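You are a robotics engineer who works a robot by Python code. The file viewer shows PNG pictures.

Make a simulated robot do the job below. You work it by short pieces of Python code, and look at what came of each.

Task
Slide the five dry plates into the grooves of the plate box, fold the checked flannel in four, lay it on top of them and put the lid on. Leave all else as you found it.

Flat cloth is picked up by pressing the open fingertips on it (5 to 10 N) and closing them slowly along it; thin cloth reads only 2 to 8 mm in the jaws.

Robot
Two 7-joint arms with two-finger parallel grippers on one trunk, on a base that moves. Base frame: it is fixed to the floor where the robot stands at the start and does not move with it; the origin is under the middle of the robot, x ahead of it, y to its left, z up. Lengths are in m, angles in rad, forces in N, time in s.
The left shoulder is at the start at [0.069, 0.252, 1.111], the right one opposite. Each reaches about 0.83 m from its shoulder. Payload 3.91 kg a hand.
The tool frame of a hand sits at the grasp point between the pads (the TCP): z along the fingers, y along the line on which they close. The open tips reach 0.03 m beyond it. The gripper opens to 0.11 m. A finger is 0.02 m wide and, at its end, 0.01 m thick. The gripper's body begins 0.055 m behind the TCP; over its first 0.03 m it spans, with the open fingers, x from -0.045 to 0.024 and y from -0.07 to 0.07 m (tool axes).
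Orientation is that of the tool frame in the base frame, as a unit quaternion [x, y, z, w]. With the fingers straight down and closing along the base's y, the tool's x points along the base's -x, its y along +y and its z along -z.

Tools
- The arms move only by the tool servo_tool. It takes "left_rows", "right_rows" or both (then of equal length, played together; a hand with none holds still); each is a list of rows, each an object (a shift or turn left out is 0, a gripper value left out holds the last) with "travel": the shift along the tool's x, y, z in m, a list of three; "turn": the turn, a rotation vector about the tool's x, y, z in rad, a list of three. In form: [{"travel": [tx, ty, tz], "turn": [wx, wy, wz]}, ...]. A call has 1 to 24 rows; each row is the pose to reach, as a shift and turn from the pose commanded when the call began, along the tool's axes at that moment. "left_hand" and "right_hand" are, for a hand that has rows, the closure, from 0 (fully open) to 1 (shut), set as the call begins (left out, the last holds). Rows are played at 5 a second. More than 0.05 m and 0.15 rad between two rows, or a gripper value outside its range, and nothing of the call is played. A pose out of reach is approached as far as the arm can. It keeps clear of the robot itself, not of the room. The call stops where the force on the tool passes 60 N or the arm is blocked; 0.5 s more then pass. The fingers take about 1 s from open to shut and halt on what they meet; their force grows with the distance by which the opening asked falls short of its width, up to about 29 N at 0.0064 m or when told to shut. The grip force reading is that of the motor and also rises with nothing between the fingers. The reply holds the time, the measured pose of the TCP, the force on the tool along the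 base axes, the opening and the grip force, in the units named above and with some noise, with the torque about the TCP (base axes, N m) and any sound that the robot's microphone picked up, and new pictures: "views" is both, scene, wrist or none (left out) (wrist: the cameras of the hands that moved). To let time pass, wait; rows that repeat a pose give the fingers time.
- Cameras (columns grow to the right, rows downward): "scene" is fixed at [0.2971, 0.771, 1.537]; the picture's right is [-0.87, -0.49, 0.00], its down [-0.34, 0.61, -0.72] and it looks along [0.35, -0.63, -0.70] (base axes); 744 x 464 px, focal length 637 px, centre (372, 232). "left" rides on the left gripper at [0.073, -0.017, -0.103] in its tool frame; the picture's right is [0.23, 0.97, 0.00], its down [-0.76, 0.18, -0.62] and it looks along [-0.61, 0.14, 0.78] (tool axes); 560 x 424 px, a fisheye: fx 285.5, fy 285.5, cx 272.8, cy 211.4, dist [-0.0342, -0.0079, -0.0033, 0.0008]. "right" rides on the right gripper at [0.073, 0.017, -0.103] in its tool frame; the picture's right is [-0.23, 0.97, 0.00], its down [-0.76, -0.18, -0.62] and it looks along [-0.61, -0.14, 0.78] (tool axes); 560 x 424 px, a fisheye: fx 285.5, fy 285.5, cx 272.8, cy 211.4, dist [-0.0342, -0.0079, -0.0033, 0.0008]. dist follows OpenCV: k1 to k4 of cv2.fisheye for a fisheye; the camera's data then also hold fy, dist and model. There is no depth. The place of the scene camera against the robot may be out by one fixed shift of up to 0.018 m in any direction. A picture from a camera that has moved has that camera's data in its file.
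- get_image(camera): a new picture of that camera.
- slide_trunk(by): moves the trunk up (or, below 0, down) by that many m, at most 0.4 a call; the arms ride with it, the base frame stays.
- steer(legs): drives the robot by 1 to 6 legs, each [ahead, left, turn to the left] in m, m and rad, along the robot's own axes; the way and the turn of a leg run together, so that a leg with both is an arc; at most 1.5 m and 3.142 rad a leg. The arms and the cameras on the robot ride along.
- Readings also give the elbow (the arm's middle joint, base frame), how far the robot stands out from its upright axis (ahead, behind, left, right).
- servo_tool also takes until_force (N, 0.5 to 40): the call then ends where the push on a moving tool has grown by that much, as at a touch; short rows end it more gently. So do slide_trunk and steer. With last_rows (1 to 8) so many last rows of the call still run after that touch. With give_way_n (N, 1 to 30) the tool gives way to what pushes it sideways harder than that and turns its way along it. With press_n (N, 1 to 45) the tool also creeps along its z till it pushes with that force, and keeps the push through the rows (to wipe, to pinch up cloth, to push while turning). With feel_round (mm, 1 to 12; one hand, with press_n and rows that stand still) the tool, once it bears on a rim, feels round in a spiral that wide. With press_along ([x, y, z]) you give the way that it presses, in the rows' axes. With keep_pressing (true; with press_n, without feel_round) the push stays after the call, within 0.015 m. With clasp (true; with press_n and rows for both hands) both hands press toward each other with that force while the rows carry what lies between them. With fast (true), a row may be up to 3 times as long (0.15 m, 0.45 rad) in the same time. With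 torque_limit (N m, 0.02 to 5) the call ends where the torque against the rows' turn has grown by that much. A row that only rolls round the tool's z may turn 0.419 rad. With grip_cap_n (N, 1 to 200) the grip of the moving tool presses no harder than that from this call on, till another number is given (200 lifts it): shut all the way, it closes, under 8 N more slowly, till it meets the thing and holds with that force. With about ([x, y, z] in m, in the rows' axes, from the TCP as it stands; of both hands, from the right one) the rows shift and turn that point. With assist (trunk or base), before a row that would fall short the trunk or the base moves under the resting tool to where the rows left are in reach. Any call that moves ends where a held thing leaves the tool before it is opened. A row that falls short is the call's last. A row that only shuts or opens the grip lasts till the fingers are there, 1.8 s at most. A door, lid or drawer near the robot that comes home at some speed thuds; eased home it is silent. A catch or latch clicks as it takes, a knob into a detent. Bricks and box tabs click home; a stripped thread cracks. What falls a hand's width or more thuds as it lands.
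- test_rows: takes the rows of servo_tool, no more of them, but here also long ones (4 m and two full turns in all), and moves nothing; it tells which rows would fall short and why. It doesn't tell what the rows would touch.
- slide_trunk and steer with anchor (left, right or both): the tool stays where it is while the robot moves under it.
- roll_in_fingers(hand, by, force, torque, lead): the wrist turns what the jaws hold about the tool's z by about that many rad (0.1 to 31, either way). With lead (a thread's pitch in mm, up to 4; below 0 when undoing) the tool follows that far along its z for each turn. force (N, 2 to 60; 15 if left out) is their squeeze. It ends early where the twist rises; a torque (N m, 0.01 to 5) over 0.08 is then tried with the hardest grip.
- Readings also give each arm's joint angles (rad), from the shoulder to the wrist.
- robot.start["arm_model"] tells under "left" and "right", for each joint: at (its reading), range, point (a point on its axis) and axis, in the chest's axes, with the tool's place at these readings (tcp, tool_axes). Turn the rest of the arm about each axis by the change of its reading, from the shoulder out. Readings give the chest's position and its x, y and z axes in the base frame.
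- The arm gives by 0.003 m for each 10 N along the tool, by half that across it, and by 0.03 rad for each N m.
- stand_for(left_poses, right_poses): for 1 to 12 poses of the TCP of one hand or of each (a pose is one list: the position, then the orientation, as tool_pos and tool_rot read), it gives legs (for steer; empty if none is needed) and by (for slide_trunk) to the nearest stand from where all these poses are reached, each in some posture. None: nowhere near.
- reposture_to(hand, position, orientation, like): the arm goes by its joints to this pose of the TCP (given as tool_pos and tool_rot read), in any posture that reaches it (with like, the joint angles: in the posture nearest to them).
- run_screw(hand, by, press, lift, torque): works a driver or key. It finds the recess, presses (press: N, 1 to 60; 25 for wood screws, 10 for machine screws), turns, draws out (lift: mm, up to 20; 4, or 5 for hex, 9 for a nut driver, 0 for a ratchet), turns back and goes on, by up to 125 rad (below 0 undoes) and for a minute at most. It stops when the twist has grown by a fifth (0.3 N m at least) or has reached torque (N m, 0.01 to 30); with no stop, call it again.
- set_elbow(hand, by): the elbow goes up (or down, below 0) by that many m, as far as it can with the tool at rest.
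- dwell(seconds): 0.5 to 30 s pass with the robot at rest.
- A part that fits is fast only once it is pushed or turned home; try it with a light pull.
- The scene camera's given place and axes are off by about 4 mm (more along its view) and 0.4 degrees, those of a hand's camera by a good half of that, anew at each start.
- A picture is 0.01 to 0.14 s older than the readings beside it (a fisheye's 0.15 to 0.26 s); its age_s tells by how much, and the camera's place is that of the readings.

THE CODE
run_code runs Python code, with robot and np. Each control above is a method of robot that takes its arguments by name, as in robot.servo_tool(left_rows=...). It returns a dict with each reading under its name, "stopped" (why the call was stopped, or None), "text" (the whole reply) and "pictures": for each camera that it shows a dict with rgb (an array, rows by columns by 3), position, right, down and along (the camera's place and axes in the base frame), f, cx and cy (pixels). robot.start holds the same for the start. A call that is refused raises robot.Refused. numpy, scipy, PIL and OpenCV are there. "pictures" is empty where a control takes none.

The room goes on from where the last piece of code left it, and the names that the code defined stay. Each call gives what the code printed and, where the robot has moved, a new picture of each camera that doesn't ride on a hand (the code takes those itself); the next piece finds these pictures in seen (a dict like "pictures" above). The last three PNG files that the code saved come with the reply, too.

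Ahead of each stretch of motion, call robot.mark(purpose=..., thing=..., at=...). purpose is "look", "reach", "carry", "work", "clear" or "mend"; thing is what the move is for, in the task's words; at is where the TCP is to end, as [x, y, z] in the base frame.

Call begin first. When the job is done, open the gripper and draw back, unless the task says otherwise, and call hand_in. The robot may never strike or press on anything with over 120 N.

Request:
begin()

```text
The code runs in /workdir/runs/start0.
clock: 0.0
left_tool_pos: [0.3648, 0.4942, 1.1526]
left_tool_rot: [0.0, 1.0, 0.0, 0.0]
left_force: [-0.9, 0.2, 0.2]
left_ft_torque: [0.0, -0.04, 0.0]
left_opening: 0.1099
left_grip_force: 0.0
left_joint angles: [0.677, 2.005, 0.178, 1.794, 2.082, -1.798, 0.286]
left_elbow: [0.0717, 0.5532, 1.2608]
right_tool_pos: [0.4624, 0.0249, 1.1201]
right_tool_rot: [0.0, 1.0, 0.0, 0.002]
right_force: [-0.4, 0.4, -0.3]
right_ft_torque: [0.04, 0.0, -0.03]
right_opening: 0.1098
right_grip_force: 0.0
right_joint angles: [2.239, 0.061, -1.161, 1.438, -1.454, 2.004, -1.705]
right_elbow: [0.3969, -0.2458, 1.1769]
trunk travel left (down, up): [-0.375, 0.139]
robot x, y, heading: [0.0019, 0.002, 0.001]
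stands out: [0.511, 0.3, 0.625, 0.32]
chest position: [0.0516, -0.0002, 1.1208]
chest axes: [[0.8749, 0.0, -0.4843], [0.0, 1.0, 0.0], [0.4843, 0.0, 0.8749]]
at 0 s; pictures: scene
```

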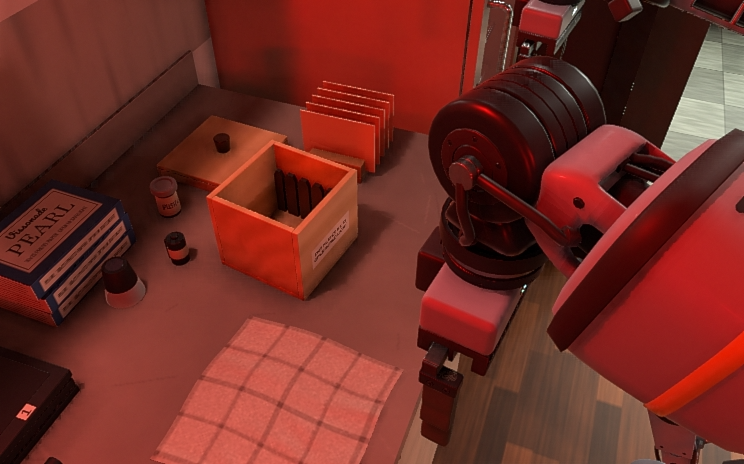

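```python
from PIL import Image
import cv2, os
print(os.getcwd())
print({k:(v if k not in('pictures','text','arm_model') else '..') for k,v in robot.start.items()})
print(robot.start['arm_model'])
P={}
for c in ['scene','left','right']:
    r=robot.get_image(camera=c)
    p=r['pictures'][c]; P[c]=p
    print(c,{k:v for k,v in p.items() if k!='rgb'})
    im=Image.fromarray(p['rgb']); im=im.resize((im.width*2,im.height*2),Image.LANCZOS); im.save(f'{c}0.png')
```

```text
/workdir/runs/start0
{'stopped': None, 'text': '..', 'clock': 0.0, 'left_tool_pos': [0.3648, 0.4942, 1.1526], 'left_tool_rot': [0.0, 1.0, 0.0, 0.0], 'left_force': [-0.9, 0.2, 0.2], 'left_ft_torque': [0.0, -0.04, 0.0], 'left_opening': 0.1099, 'left_grip_force': 0.0, 'left_joint angles': [0.677, 2.005, 0.178, 1.794, 2.082, -1.798, 0.286], 'left_elbow': [0.0717, 0.5532, 1.2608], 'right_tool_pos': [0.4624, 0.0249, 1.1201], 'right_tool_rot': [0.0, 1.0, 0.0, 0.002], 'right_force': [-0.4, 0.4, -0.3], 'right_ft_torque': [0.04, 0.0, -0.03], 'right_opening': 0.1098, 'right_grip_force': 0.0, 'right_joint angles': [2.239, 0.061, -1.161, 1.438, -1.454, 2.004, -1.705], 'right_elbow': [0.3969, -0.2458, 1.1769], 'trunk travel left (down, up)': [-0.375, 0.139], 'robot x, y, heading': [0.0019, 0.002, 0.001], 'stands out': [0.511, 0.3, 0.625, 0.32], 'chest position': [0.0516, -0.0002, 1.1208], 'chest axes': [[0.8749, 0.0, -0.4843], [0.0, 1.0, 0.0], [0.4843, 0.0, 0.8749]], 'pictures': '..', 'arm_model': '..'}
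{'left': {'at': [0.67736, 2.00608, 0.17767, 1.79367, 2.08235, -1.79821, 0.28588], 'range': [[-1.15192, 2.96706], [-0.40143, 2.56563], [-2.56563, 2.56563], [0.03491, 2.51327], [-2.86234, 2.86234], [-2.00713, 2.00713], [-3.00197, 3.00197]], 'point': [[0.02, 0.182, 0.0], [0.02, 0.252, 0.0], [-0.0064, 0.3425, 0.0328], [-0.048, 0.5515, 0.1316], [0.0184, 0.5507, 0.2101], [0.1664, 0.4937, 0.346], [0.1931, 0.4937, 0.2979]], 'axis': [[0.0, -1.0, 0.0], [0.7792, 0.0, 0.6267], [0.2643, -0.9067, -0.3286], [0.697, 0.4151, -0.5847], [-0.7085, 0.2731, -0.6507], [-0.245, -0.9599, -0.1361], [-0.4851, -0.0002, 0.8745]], 'slides': [False, False, False, False, False, False, False], 'tcp': [0.2585, 0.4937, 0.1799], 'tool_axes': [[-0.8745, -0.0018, -0.4851], [-0.0017, 1.0, -0.0007], [0.4851, 0.0002, -0.8745]]}, 'right': {'at': [2.23926, 0.06178, -1.16117, 1.43833, -1.45334, 2.00399, -1.70554], 'range': [[-1.15192, 2.96706], [-0.40143, 2.56563], [-2.56563, 2.56563], [0.03491, 2.51327], [-2.86234, 2.86234], [-2.00713, 2.00713], [-3.00197, 3.00197]], 'point': [[0.02, -0.182, 0.0], [0.02, -0.252, 0.0], [0.0982, -0.2582, 0.0618], [0.2746, -0.2451, 0.2163], [0.2892, -0.1622, 0.2752], [0.2689, 0.0257, 0.3643], [0.2956, 0.0257, 0.3162]], 'axis': [[0.0, -1.0, 0.0], [0.6198, 0.0, -0.7848], [0.7832, -0.0618, 0.6186], [-0.5879, -0.3975, 0.7046], [-0.097, 0.8993, 0.4264], [-0.8665, 0.1345, -0.4808], [0.4852, 0.0001, -0.8744]], 'slides': [False, False, False, False, False, False, False], 'tcp': [0.3611, 0.0257, 0.1982], 'tool_axes': [[-0.8744, 0.0001, -0.4852], [0.0, 1.0, 0.0001], [0.4852, 0.0001, -0.8744]]}}
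scene {'position': array([0.2971, 0.771 , 1.537 ]), 'right': array([-0.8714, -0.4906,  0.    ]), 'down': array([-0.3412,  0.6061, -0.7185]), 'along': array([ 0.3525, -0.6261, -0.6955]), 'f': 637.4, 'cx': 372.0, 'cy': 232.0, 'age_s': 0.058}
left {'position': array([0.2936, 0.4777, 1.2564]), 'right': array([-0.2287,  0.9735,  0.0012]), 'down': array([0.762 , 0.1782, 0.6225]), 'along': array([ 0.6057,  0.1433, -0.7827]), 'f': 285.5, 'cx': 272.8, 'cy': 211.4, 'fy': 285.5, 'dist': array([-0.0342, -0.0079, -0.0033,  0.0008]), 'model': 'fisheye', 'age_s': 0.224}
right {'position': array([0.3915, 0.0419, 1.2232]), 'right': array([2.278e-01, 9.737e-01, 4.000e-04]), 'down': array([ 0.761 , -0.1783,  0.6237]), 'along': array([ 0.6073, -0.1417, -0.7817]), 'f': 285.5, 'cx': 272.8, 'cy': 211.4, 'fy': 285.5, 'dist': array([-0.0342, -0.0079, -0.0033,  0.0008]), 'model': 'fisheye', 'age_s': 0.216}
at 0 s; pictures: scene0.png, left0.png, right0.png
```

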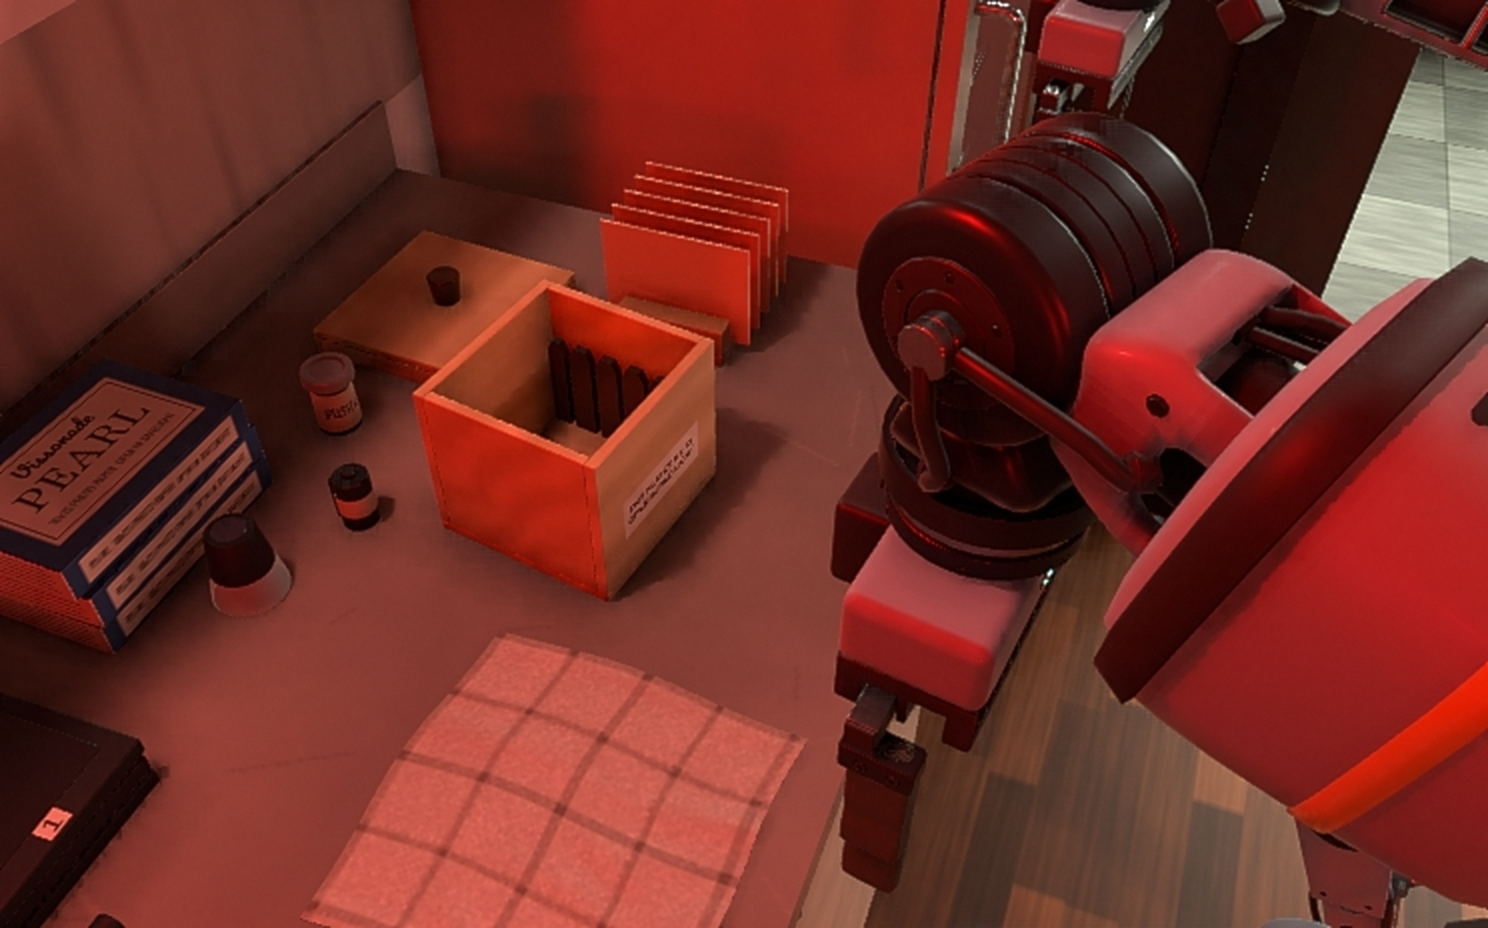

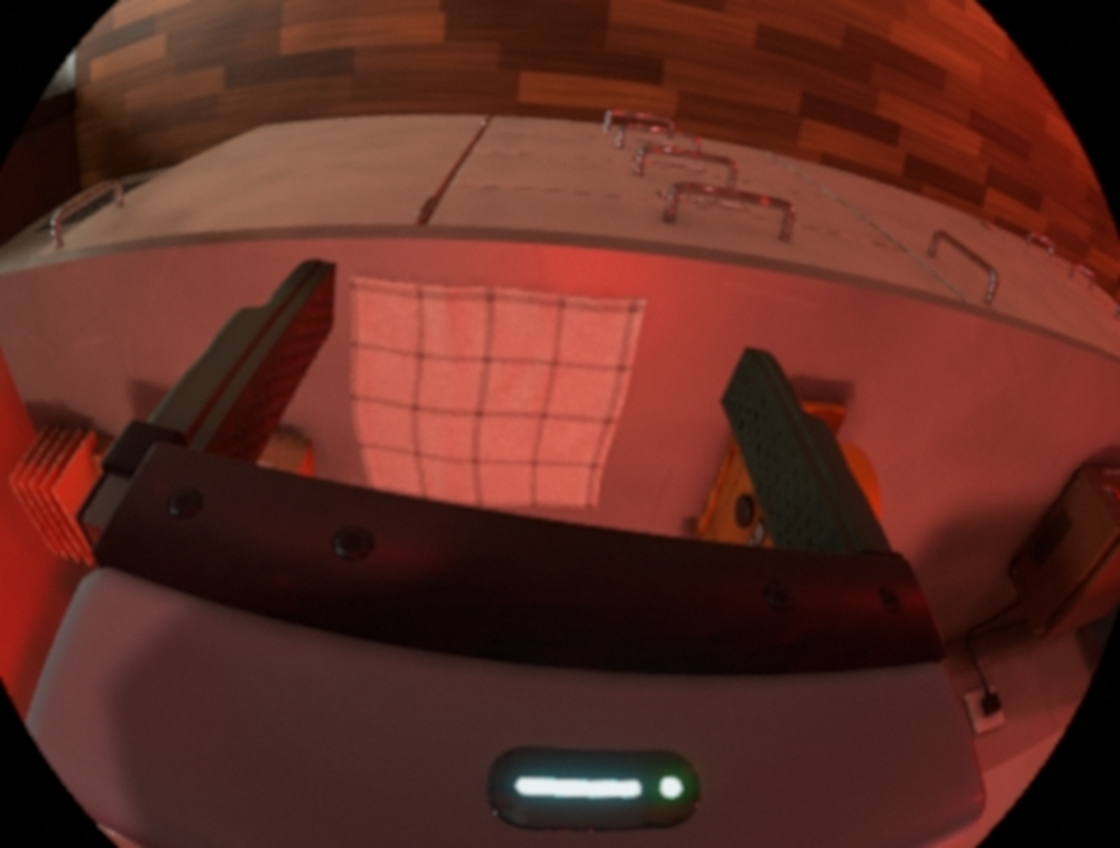

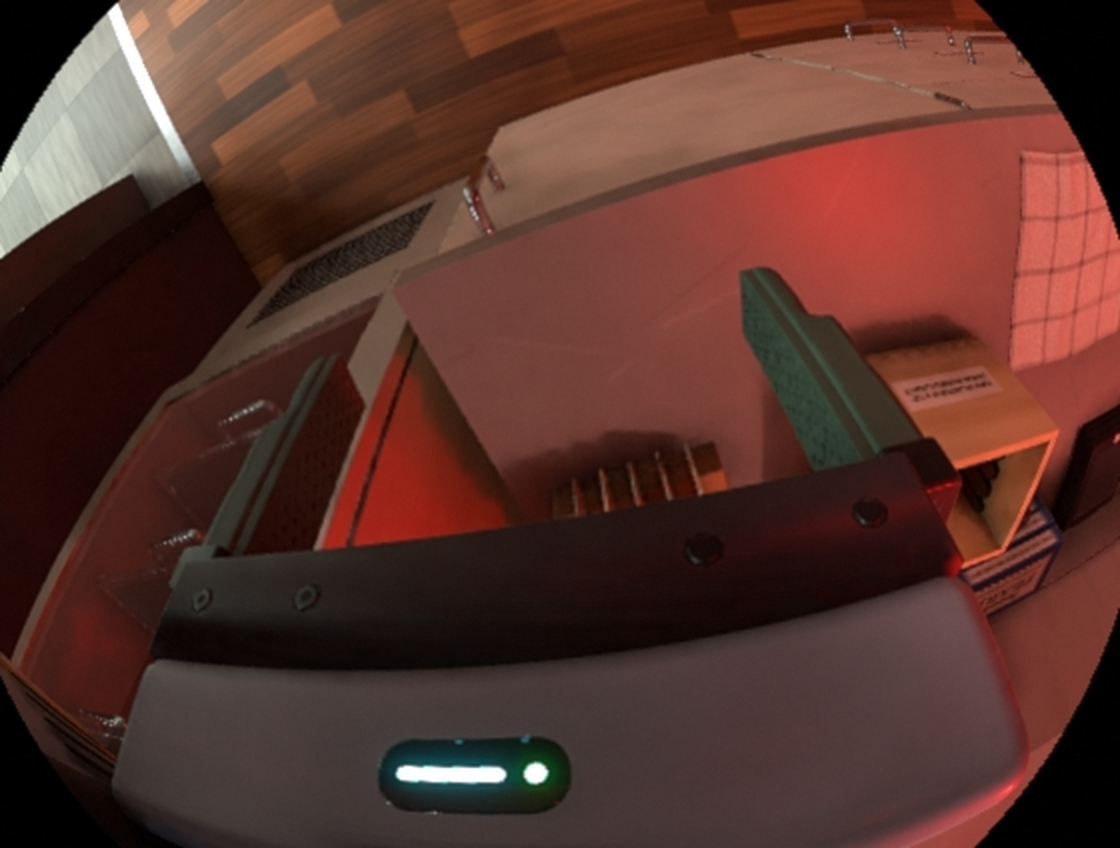

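```python
from scipy.spatial.transform import Rotation as Rot
from scipy.optimize import least_squares
from PIL import ImageDraw
np.set_printoptions(precision=4,suppress=True)
def ray(p,u,v):
    if p.get('model')=='fisheye':
        x=(u-p['cx'])/p['f']; y=(v-p['cy'])/p['fy']; td=np.hypot(x,y); k=p['dist']; t=td
        for _ in range(20):
            t=td/(1+k[0]*t**2+k[1]*t**4+k[2]*t**6+k[3]*t**8)
        s=np.sin(t)/max(td,1e-9); d=np.array([x*s,y*s,np.cos(t)])
    else:
        d=np.array([(u-p['cx'])/p['f'],(v-p['cy'])/p['f'],1.])
    w=d[0]*p['right']+d[1]*p['down']+d[2]*p['along']; return w/np.linalg.norm(w)
def proj(p,X):
    X=np.atleast_2d(X)-p['position']; x=X@p['right']; y=X@p['down']; z=X@p['along']
    if p.get('model')=='fisheye':
        r=np.hypot(x,y); t=np.arctan2(r,z); k=p['dist']; td=t*(1+k[0]*t**2+k[1]*t**4+k[2]*t**6+k[3]*t**8)
        o=np.stack([p['cx']+p['f']*td*x/np.maximum(r,1e-9),p['cy']+p['fy']*td*y/np.maximum(r,1e-9)],1)
    else: o=np.stack([p['cx']+p['f']*x/z,p['cy']+p['f']*y/z],1)
    return o[0] if len(o)==1 else o
def onz(p,u,v,z):
    d=ray(p,u,v); return p['position']+d*(z-p['position'][2])/d[2]
def tri(obs):
    A=np.zeros((3,3));b=np.zeros(3)
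    for p,u,v in obs:
        d=ray(p,u,v);M=np.eye(3)-np.outer(d,d);A+=M;b+=M@p['position']
    X=np.linalg.solve(A,b)
    return X,[float(np.linalg.norm(np.cross(ray(p,u,v),X-p['position']))) for p,u,v in obs]
def avg(c,n=6):
    ps=[robot.get_image(camera=c)['pictures'][c] for _ in range(n)]
    p=dict(ps[-1]); p['rgb']=np.mean([q['rgb'].astype(float) for q in ps],0)
    for k in ['position','right','down','along']: p[k]=np.mean([q[k] for q in ps],0)
    return p
def crop(p,box,s,name,gamma=1.0,pts=None,grid=20,lines=None):
    x0,y0,x1,y1=box
    a=np.clip(p['rgb'].astype(float),0,255)[y0:y1,x0:x1]
    a=(255*(a/255)**gamma).astype(np.float32)
    a=cv2.resize(a,None,fx=s,fy=s,interpolation=cv2.INTER_CUBIC)
    im=Image.fromarray(np.clip(a,0,255).astype(np.uint8)); d=ImageDraw.Draw(im)
    f=lambda u,v:((u-x0+.5)*s-.5,(v-y0+.5)*s-.5)
    if grid:
        for u in range((x0//grid+1)*grid,x1,grid):
            X=f(u,0)[0]; d.line([(X,0),(X,8)],fill=(0,255,255)); d.text((X+2,8),str(u),fill=(0,255,255))
        for v in range((y0//grid+1)*grid,y1,grid):
            Y=f(0,v)[1]; d.line([(0,Y),(8,Y)],fill=(0,255,255)); d.text((10,Y-4),str(v),fill=(0,255,255))
    if pts is not None:
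        for u,v in np.atleast_2d(pts):
            X,Y=f(u,v); d.ellipse([X-2,Y-2,X+2,Y+2],outline=(0,255,0))
    if lines is not None:
        for L in lines: d.line([f(u,v) for u,v in L],fill=(0,255,0))
    im.save(name)
S0=avg('scene');L0=avg('left');R0=avg('right')
crop(S0,(190,120,380,320),6,'a.png',0.7)
crop(S0,(280,70,420,200),8,'b.png',0.7)
crop(R0,(260,140,560,330),5,'c.png',0.7)
```

```text
at 0 s; pictures: a.png, b.png, c.png
```

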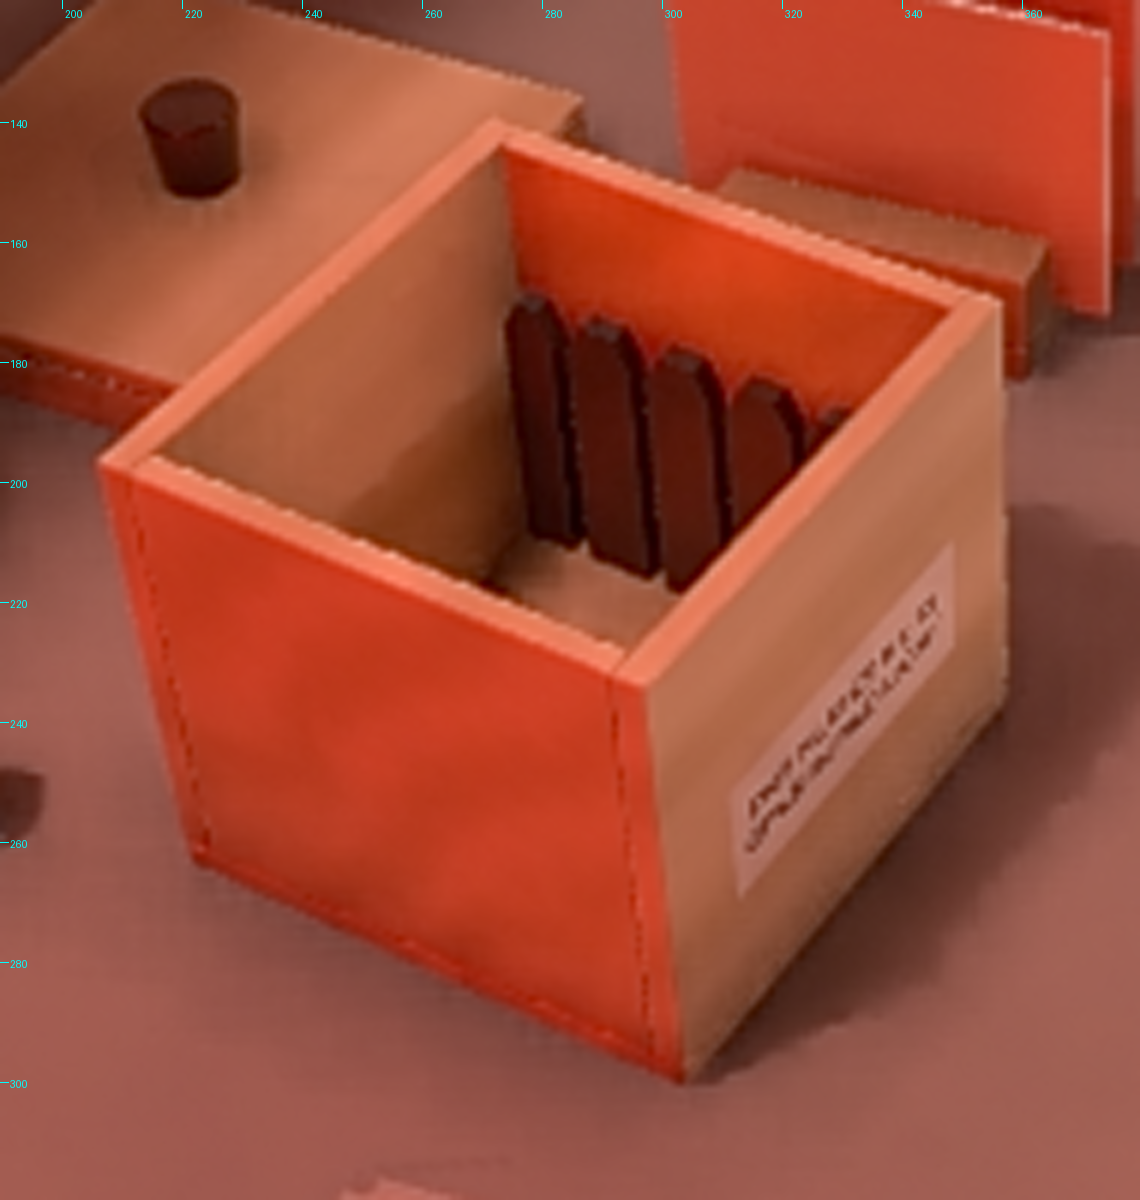

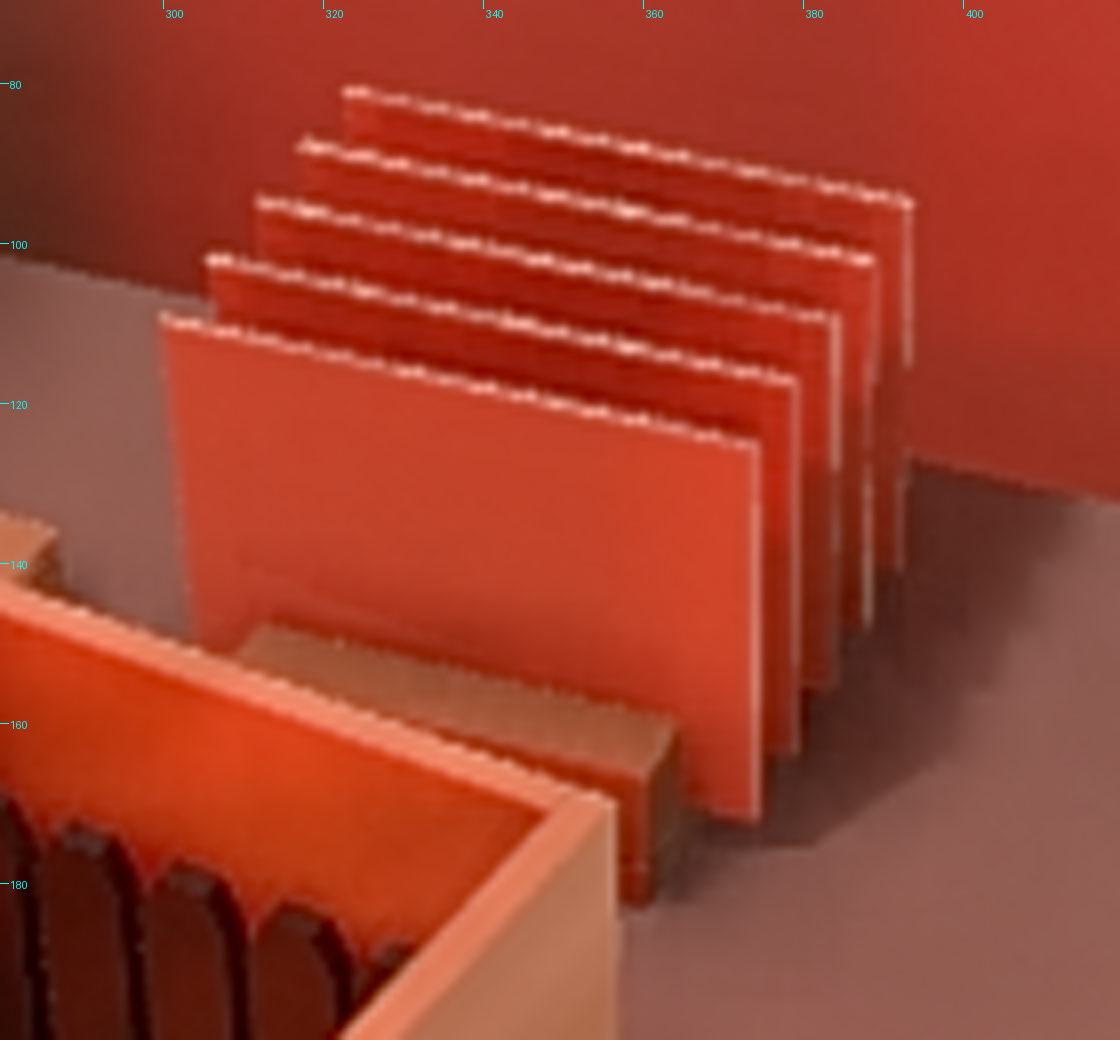

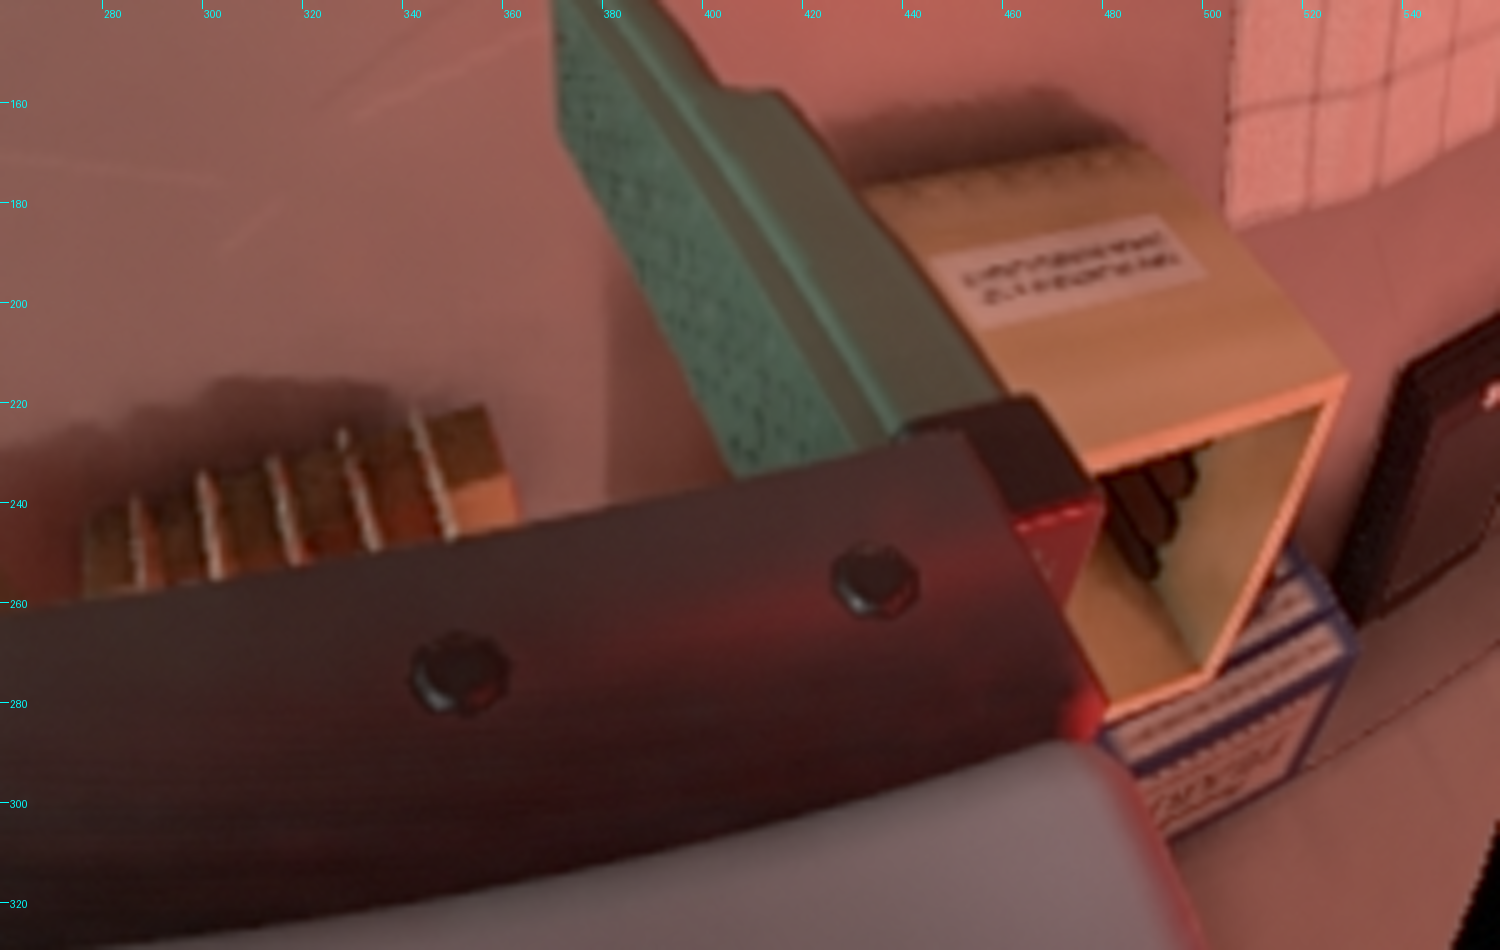

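```python
print('box top near-left',tri([(S0,297.5,233.5),(R0,529,214.5)]))
print('box top far-left',tri([(S0,206,196.5),(R0,502,276)]))
print('box bot near-left',tri([(S0,303.5,300),(R0,487,168)]))
print('cloth',tri([(S0,251.5,316.5),(R0,505.5,185)]))
print('cloth',tri([(S0,403,370),(R0,510.5,76),(L0,176,139)]), tri([(R0,510.5,76),(L0,176,139)]))
print('cloth',tri([(S0,151,458),(L0,299,253)]))
print('plate bottom',tri([(S0,374.3,172),(R0,342.5,221.5)]))
crop(L0,(150,110,350,280),6,'a.png',0.8)
crop(S0,(130,290,430,464),5,'b.png',0.8)
crop(L0,(0,190,170,300),7,'c.png',0.7)
```

```text
box top near-left (array([0.6347, 0.3494, 1.0196]), [0.0009287755313805015, 0.0009287755313805554])
box top far-left (array([0.771 , 0.3501, 1.0202]), [0.0016159755878330582, 0.0016159755878330225])
box bot near-left (array([0.6374, 0.3485, 0.8957]), [2.52127923684275e-05, 2.5212792368425883e-05])
cloth (array([0.6778, 0.406 , 0.9004]), [0.0006710757771054556, 0.0006710757771053416])
cloth (array([0.4748, 0.3811, 0.8985]), [0.0007300139419337147, 0.0006500299265198516, 0.0007377875952399569]) (array([0.4747, 0.3806, 0.8992]), [0.0004622655159032794, 0.00046226551590335574])
cloth (array([0.6525, 0.6106, 0.902 ]), [0.0012213182948075626, 0.001221318294807636])
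plate bottom (array([0.6811, 0.0817, 0.9053]), [0.00013333228987404602, 0.0001333322898741877])
at 0 s; pictures: a.png, b.png, c.png
```

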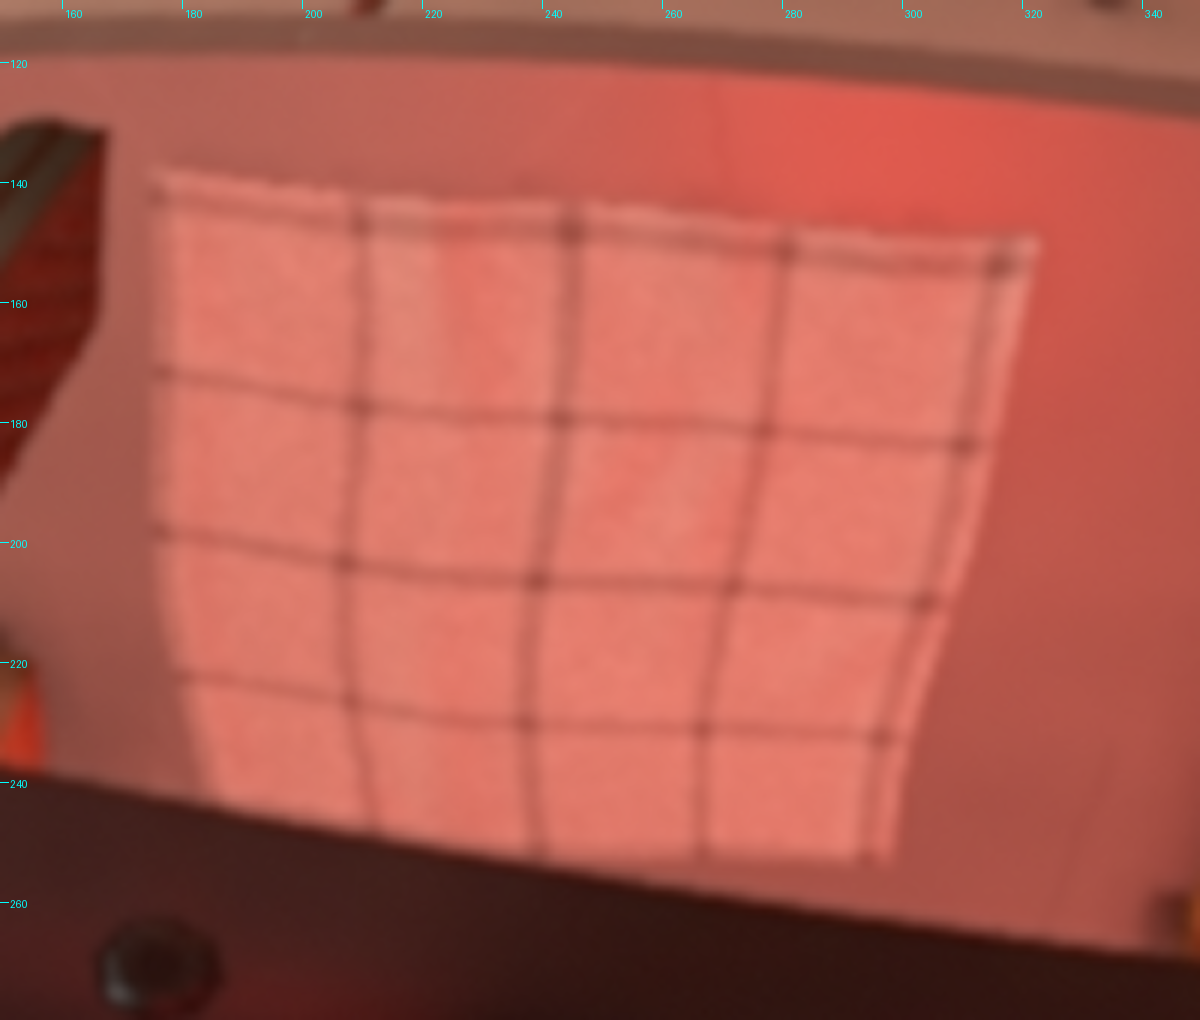

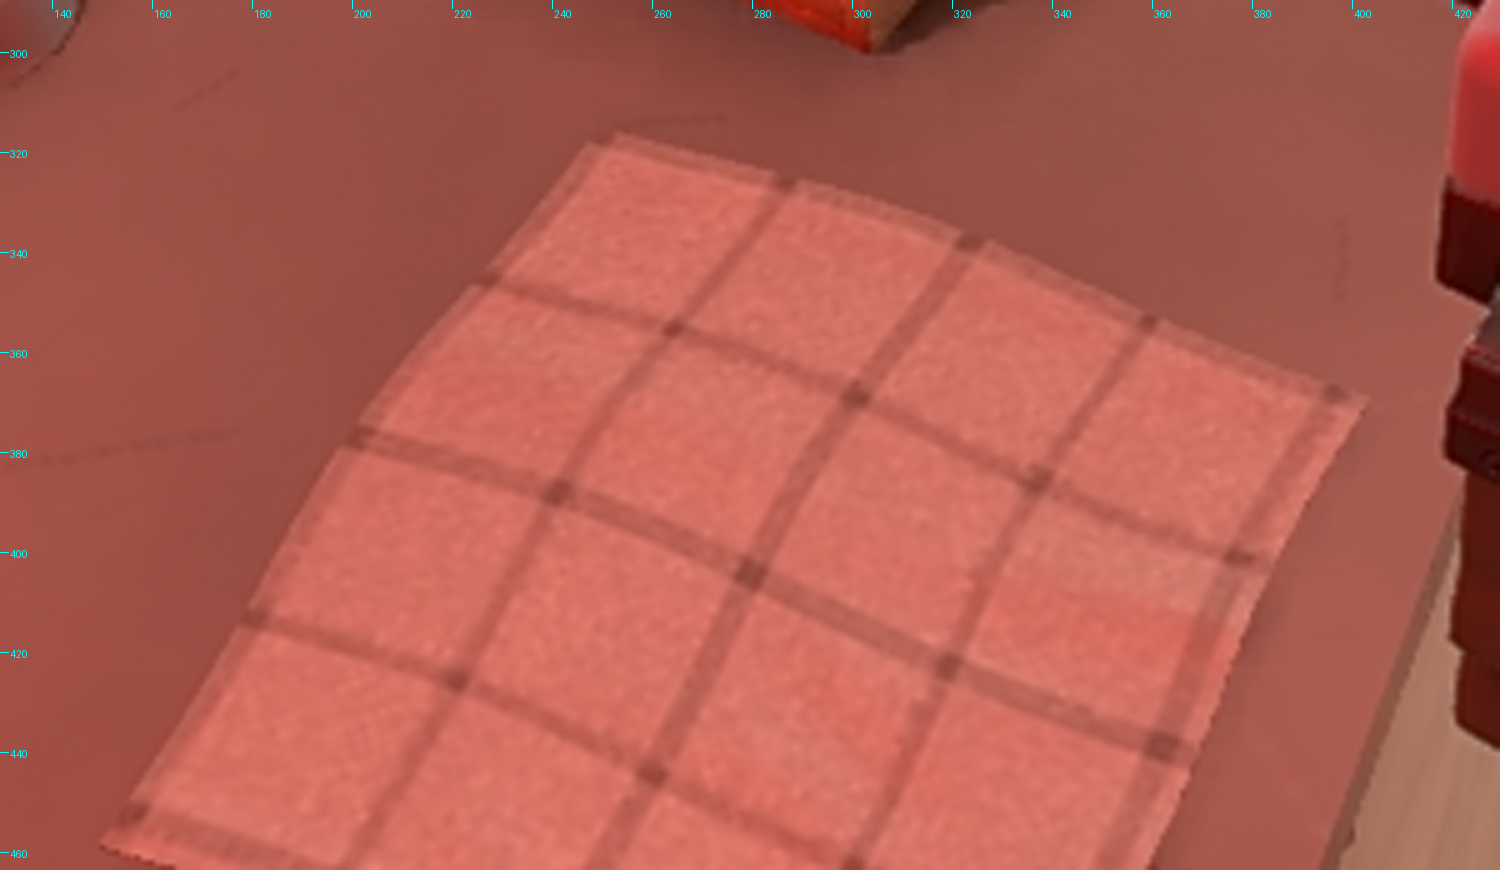

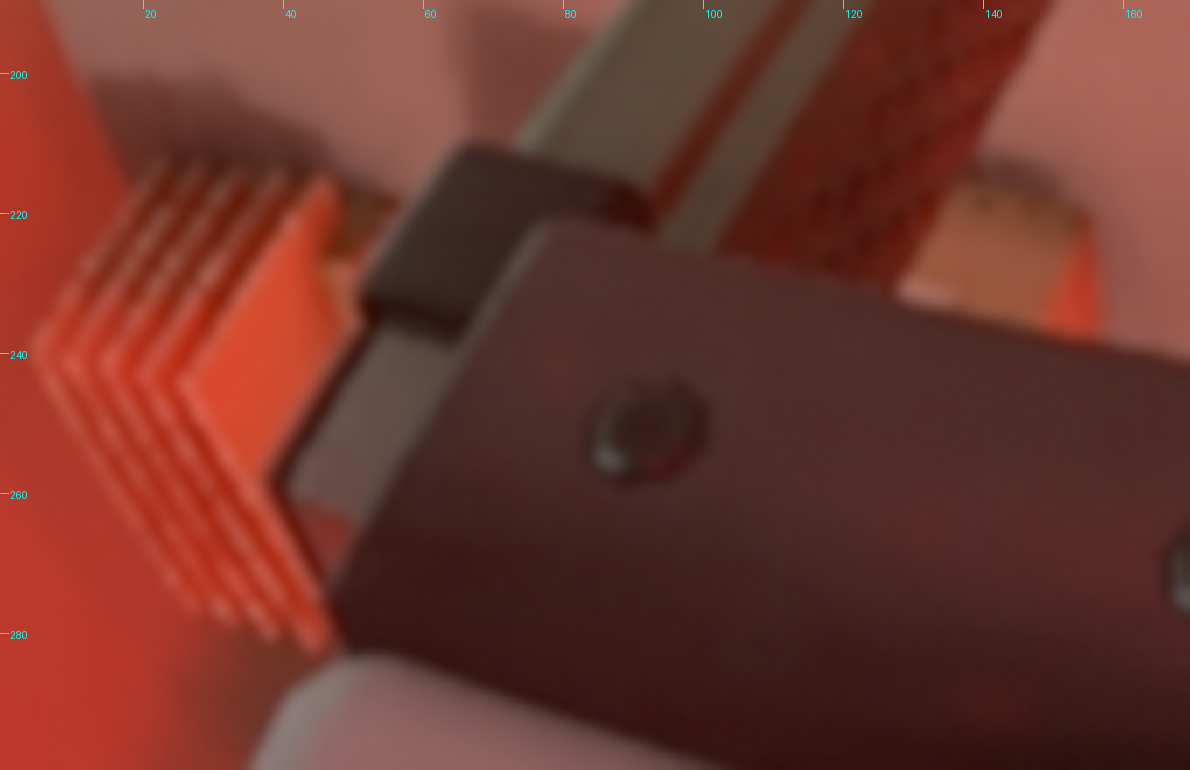

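```python
zt=0.898
print('plate top',tri([(S0,374.5,125),(L0,25.5,244)]), tri([(S0,299.7,109.2),(L0,44,282)]))
for nm,(a,b) in enumerate([((299.7,109.2),(374.5,125)),((305.3,101.9),(379.5,117)),((311.6,94.6),(384.6,109.3)),((316.7,87.5),(389,102)),((322.6,80.8),(393.8,94.8))]):
    A=onz(S0,*a,0.995);B=onz(S0,*b,0.995);print(nm,A,B,(A+B)/2,np.linalg.norm(A-B),np.degrees(np.arctan2(*(A-B)[[1,0]])))
print('box outer')
for uv in [(297.5,233.5),(206,196.5),(272,139.3),(356.5,169.7)]: print(onz(S0,*uv,1.02))
print('inner')
for uv in [(293.6,229.5),(215,196),(273.5,144),(348,171.5)]: print(onz(S0,*uv,1.02))
print('bottom')
for uv in [(303.5,300),(222,263),(357.5,237.5)]: print(onz(S0,*uv,zt))
print('ribs top')
for z in [0.97,0.975,0.98]:
  print([onz(S0,*uv,z) for uv in [(278.5,169.5),(290.3,174),(303.3,179),(316.5,184),(329.5,189)]])
print('rib bottom',[onz(S0,*uv,0.906) for uv in [(278,209),(286,211),(288.5,212),(298.5,216),(301,217)]])
print('lid',[onz(S0,*uv,0.915) for uv in [(157,165.5),(212,115.5),(287,136)]], onz(S0,221.3,137.5,0.94),onz(S0,222,148.5,0.915))
print('cloth',[onz(S0,*uv,0.9) for uv in [(251.5,316.5),(403,370),(150,458)]],[onz(L0,*uv,0.9) for uv in [(175,138),(323,148.5),(299,253)]])
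print('rack',[onz(S0,*uv,zt) for uv in [(361,183)]],[onz(R0,*uv,zt) for uv in [(356.5,220.5),(277,241)]])
print('fridge',onz(S0,394,127,zt),onz(S0,205,87,zt),onz(R0,200,143,zt),onz(R0,252,255,zt))
print('edge',onz(L0,200,119,zt),onz(L0,330,125,zt))
crop(S0,(140,100,300,230),7,'a.png',0.7)
```

```text
plate top (array([0.6788, 0.0822, 0.9981]), [0.0030460629789811036, 0.003046062978980965]) (array([0.8081, 0.0813, 0.991 ]), [0.01045587535872238, 0.01045587535872232])
0 [0.8002 0.1024 0.995 ] [0.6802 0.083  0.995 ] [0.7402 0.0927 0.995 ] 0.12152886920283681 9.185727047233426
1 [0.804  0.0812 0.995 ] [0.6839 0.061  0.995 ] [0.7439 0.0711 0.995 ] 0.12183813339721097 9.543949070419115
2 [0.807  0.0589 0.995 ] [0.6871 0.039  0.995 ] [0.7471 0.049  0.995 ] 0.12153554254200472 9.415284841513015
3 [0.8115 0.0374 0.995 ] [0.6909 0.0179 0.995 ] [0.7512 0.0276 0.995 ] 0.12213213407394649 9.180734037262004
4 [0.8142 0.0155 0.995 ] [ 0.6941 -0.004   0.995 ] [0.7542 0.0058 0.995 ] 0.12172425268051922 9.234822082879955
box outer
[0.6334 0.3503 1.02  ]
[0.7691 0.3513 1.02  ]
[0.7685 0.2135 1.02  ]
[0.6337 0.2142 1.02  ]
inner
[0.6412 0.347  1.02  ]
[0.76   0.3451 1.02  ]
[0.7603 0.2213 1.02  ]
[0.6414 0.2228 1.02  ]
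bottom
[0.6362 0.35   0.898 ]
[0.7703 0.3501 0.898 ]
[0.6335 0.2158 0.898 ]
ribs top
[array([0.7632, 0.2144, 0.97  ]), array([0.7427, 0.2146, 0.97  ]), array([0.7205, 0.2148, 0.97  ]), array([0.6985, 0.2149, 0.97  ]), array([0.6771, 0.2152, 0.97  ])]
[array([0.7591, 0.2193, 0.975 ]), array([0.7388, 0.2195, 0.975 ]), array([0.7168, 0.2197, 0.975 ]), array([0.695 , 0.2198, 0.975 ]), array([0.6737, 0.2201, 0.975 ])]
[array([0.7549, 0.2242, 0.98  ]), array([0.7349, 0.2244, 0.98  ]), array([0.7131, 0.2246, 0.98  ]), array([0.6914, 0.2247, 0.98  ]), array([0.6704, 0.225 , 0.98  ])]
rib bottom [array([0.762 , 0.2285, 0.906 ]), array([0.7492, 0.2264, 0.906 ]), array([0.7447, 0.2264, 0.906 ]), array([0.727 , 0.2264, 0.906 ]), array([0.7226, 0.2264, 0.906 ])]
lid [array([0.9807, 0.2459, 0.915 ]), array([0.9956, 0.0944, 0.915 ]), array([0.8479, 0.0805, 0.915 ])] [0.9145 0.1629 0.94  ] [0.92   0.1607 0.915 ]
cloth [array([0.6773, 0.4061, 0.9   ]), array([0.4739, 0.3827, 0.9   ]), array([0.6558, 0.6099, 0.9   ])] [array([0.4725, 0.3791, 0.9   ]), array([0.4446, 0.5854, 0.9   ]), array([0.653 , 0.6118, 0.9   ])]
rack [array([0.6901, 0.1081, 0.898 ])] [array([0.6912, 0.1049, 0.898 ]), array([ 0.7045, -0.0243,  0.898 ])]
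fridge [ 0.7163 -0.0515  0.898 ] [1.0879 0.0078 0.898 ] [ 0.5147 -0.0819  0.898 ] [ 0.7274 -0.0724  0.898 ]
edge [0.4389 0.4118 0.898 ] [0.4087 0.5843 0.898 ]
at 0 s; pictures: a.png
```

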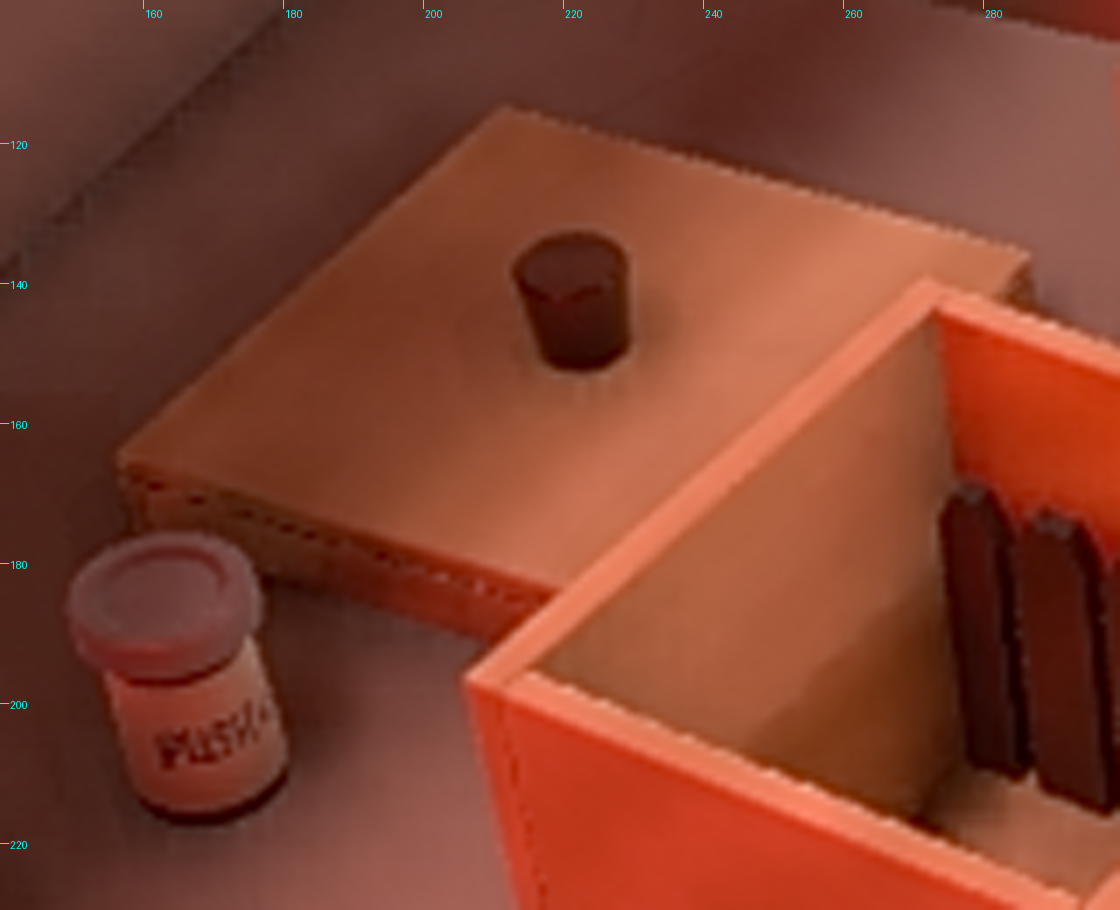

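```python
crop(R0,(130,110,300,290),6,'a.png',0.6)
crop(S0,(380,0,600,180),6,'b.png',0.6)
crop(S0,(400,230,560,460),5,'c.png',0.5)
def Rdown(yaw,tilt=0):
    # yaw 0: tool x -> -X, y -> +Y ; tilt>0: fingers lean along -tool x (away from the robot)
    return Rot.from_euler('z',yaw,degrees=True)*Rot.from_quat([0,1,0,0])*Rot.from_euler('y',-tilt,degrees=True)
def pose(p,R): return list(map(float,p))+list(map(float,R.as_quat()))
print(Rdown(0,20).as_matrix())
for nm,ps in dict(rack=[pose([0.754,0.006,1.01],Rdown(9.3)),pose([0.754,0.006,1.14],Rdown(9.3))],
   boxA=[pose([0.745,0.282,1.01],Rdown(90)),pose([0.657,0.282,1.14],Rdown(90))],
   boxB=[pose([0.745,0.282,1.01],Rdown(-90)),pose([0.657,0.282,1.14],Rdown(-90))],
   lid=[pose([0.917,0.162,0.96],Rdown(6)),pose([0.70,0.282,1.1],Rdown(0))]).items():
    for h in ['left','right']:
        r=robot.stand_for(**{h+'_poses':ps}); print(nm,h,r['text'] if r else r)
```

```text
[[-0.9397  0.      0.342 ]
 [ 0.      1.      0.    ]
 [-0.342   0.     -0.9397]]
rack left legs: [[0.225, -0.15, 0.0]]
by: 0.0
rack right legs: [[0.225, 0.0, 0.0], [0.0, 0.0, 0.262]]
by: 0.0
boxA left legs: [[0.225, 0.0, 0.0]]
by: 0.0
boxA right legs: [[0.15, 0.3, 0.0], [0.0, 0.0, 0.262]]
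by: 0.0
boxB left legs: [[0.225, 0.0, 0.0]]
by: 0.0
boxB right legs: [[0.15, 0.3, 0.0], [0.0, 0.0, 0.262]]
by: 0.0
lid left legs: [[0.225, 0.0, 0.0], [0.0, 0.0, -0.524]]
by: 0.0
lid right legs: [[0.225, 0.0, 0.0], [0.0, 0.0, 1.047]]
by: 0.0
at 0 s; pictures: scene, a.png, b.png, c.png
```

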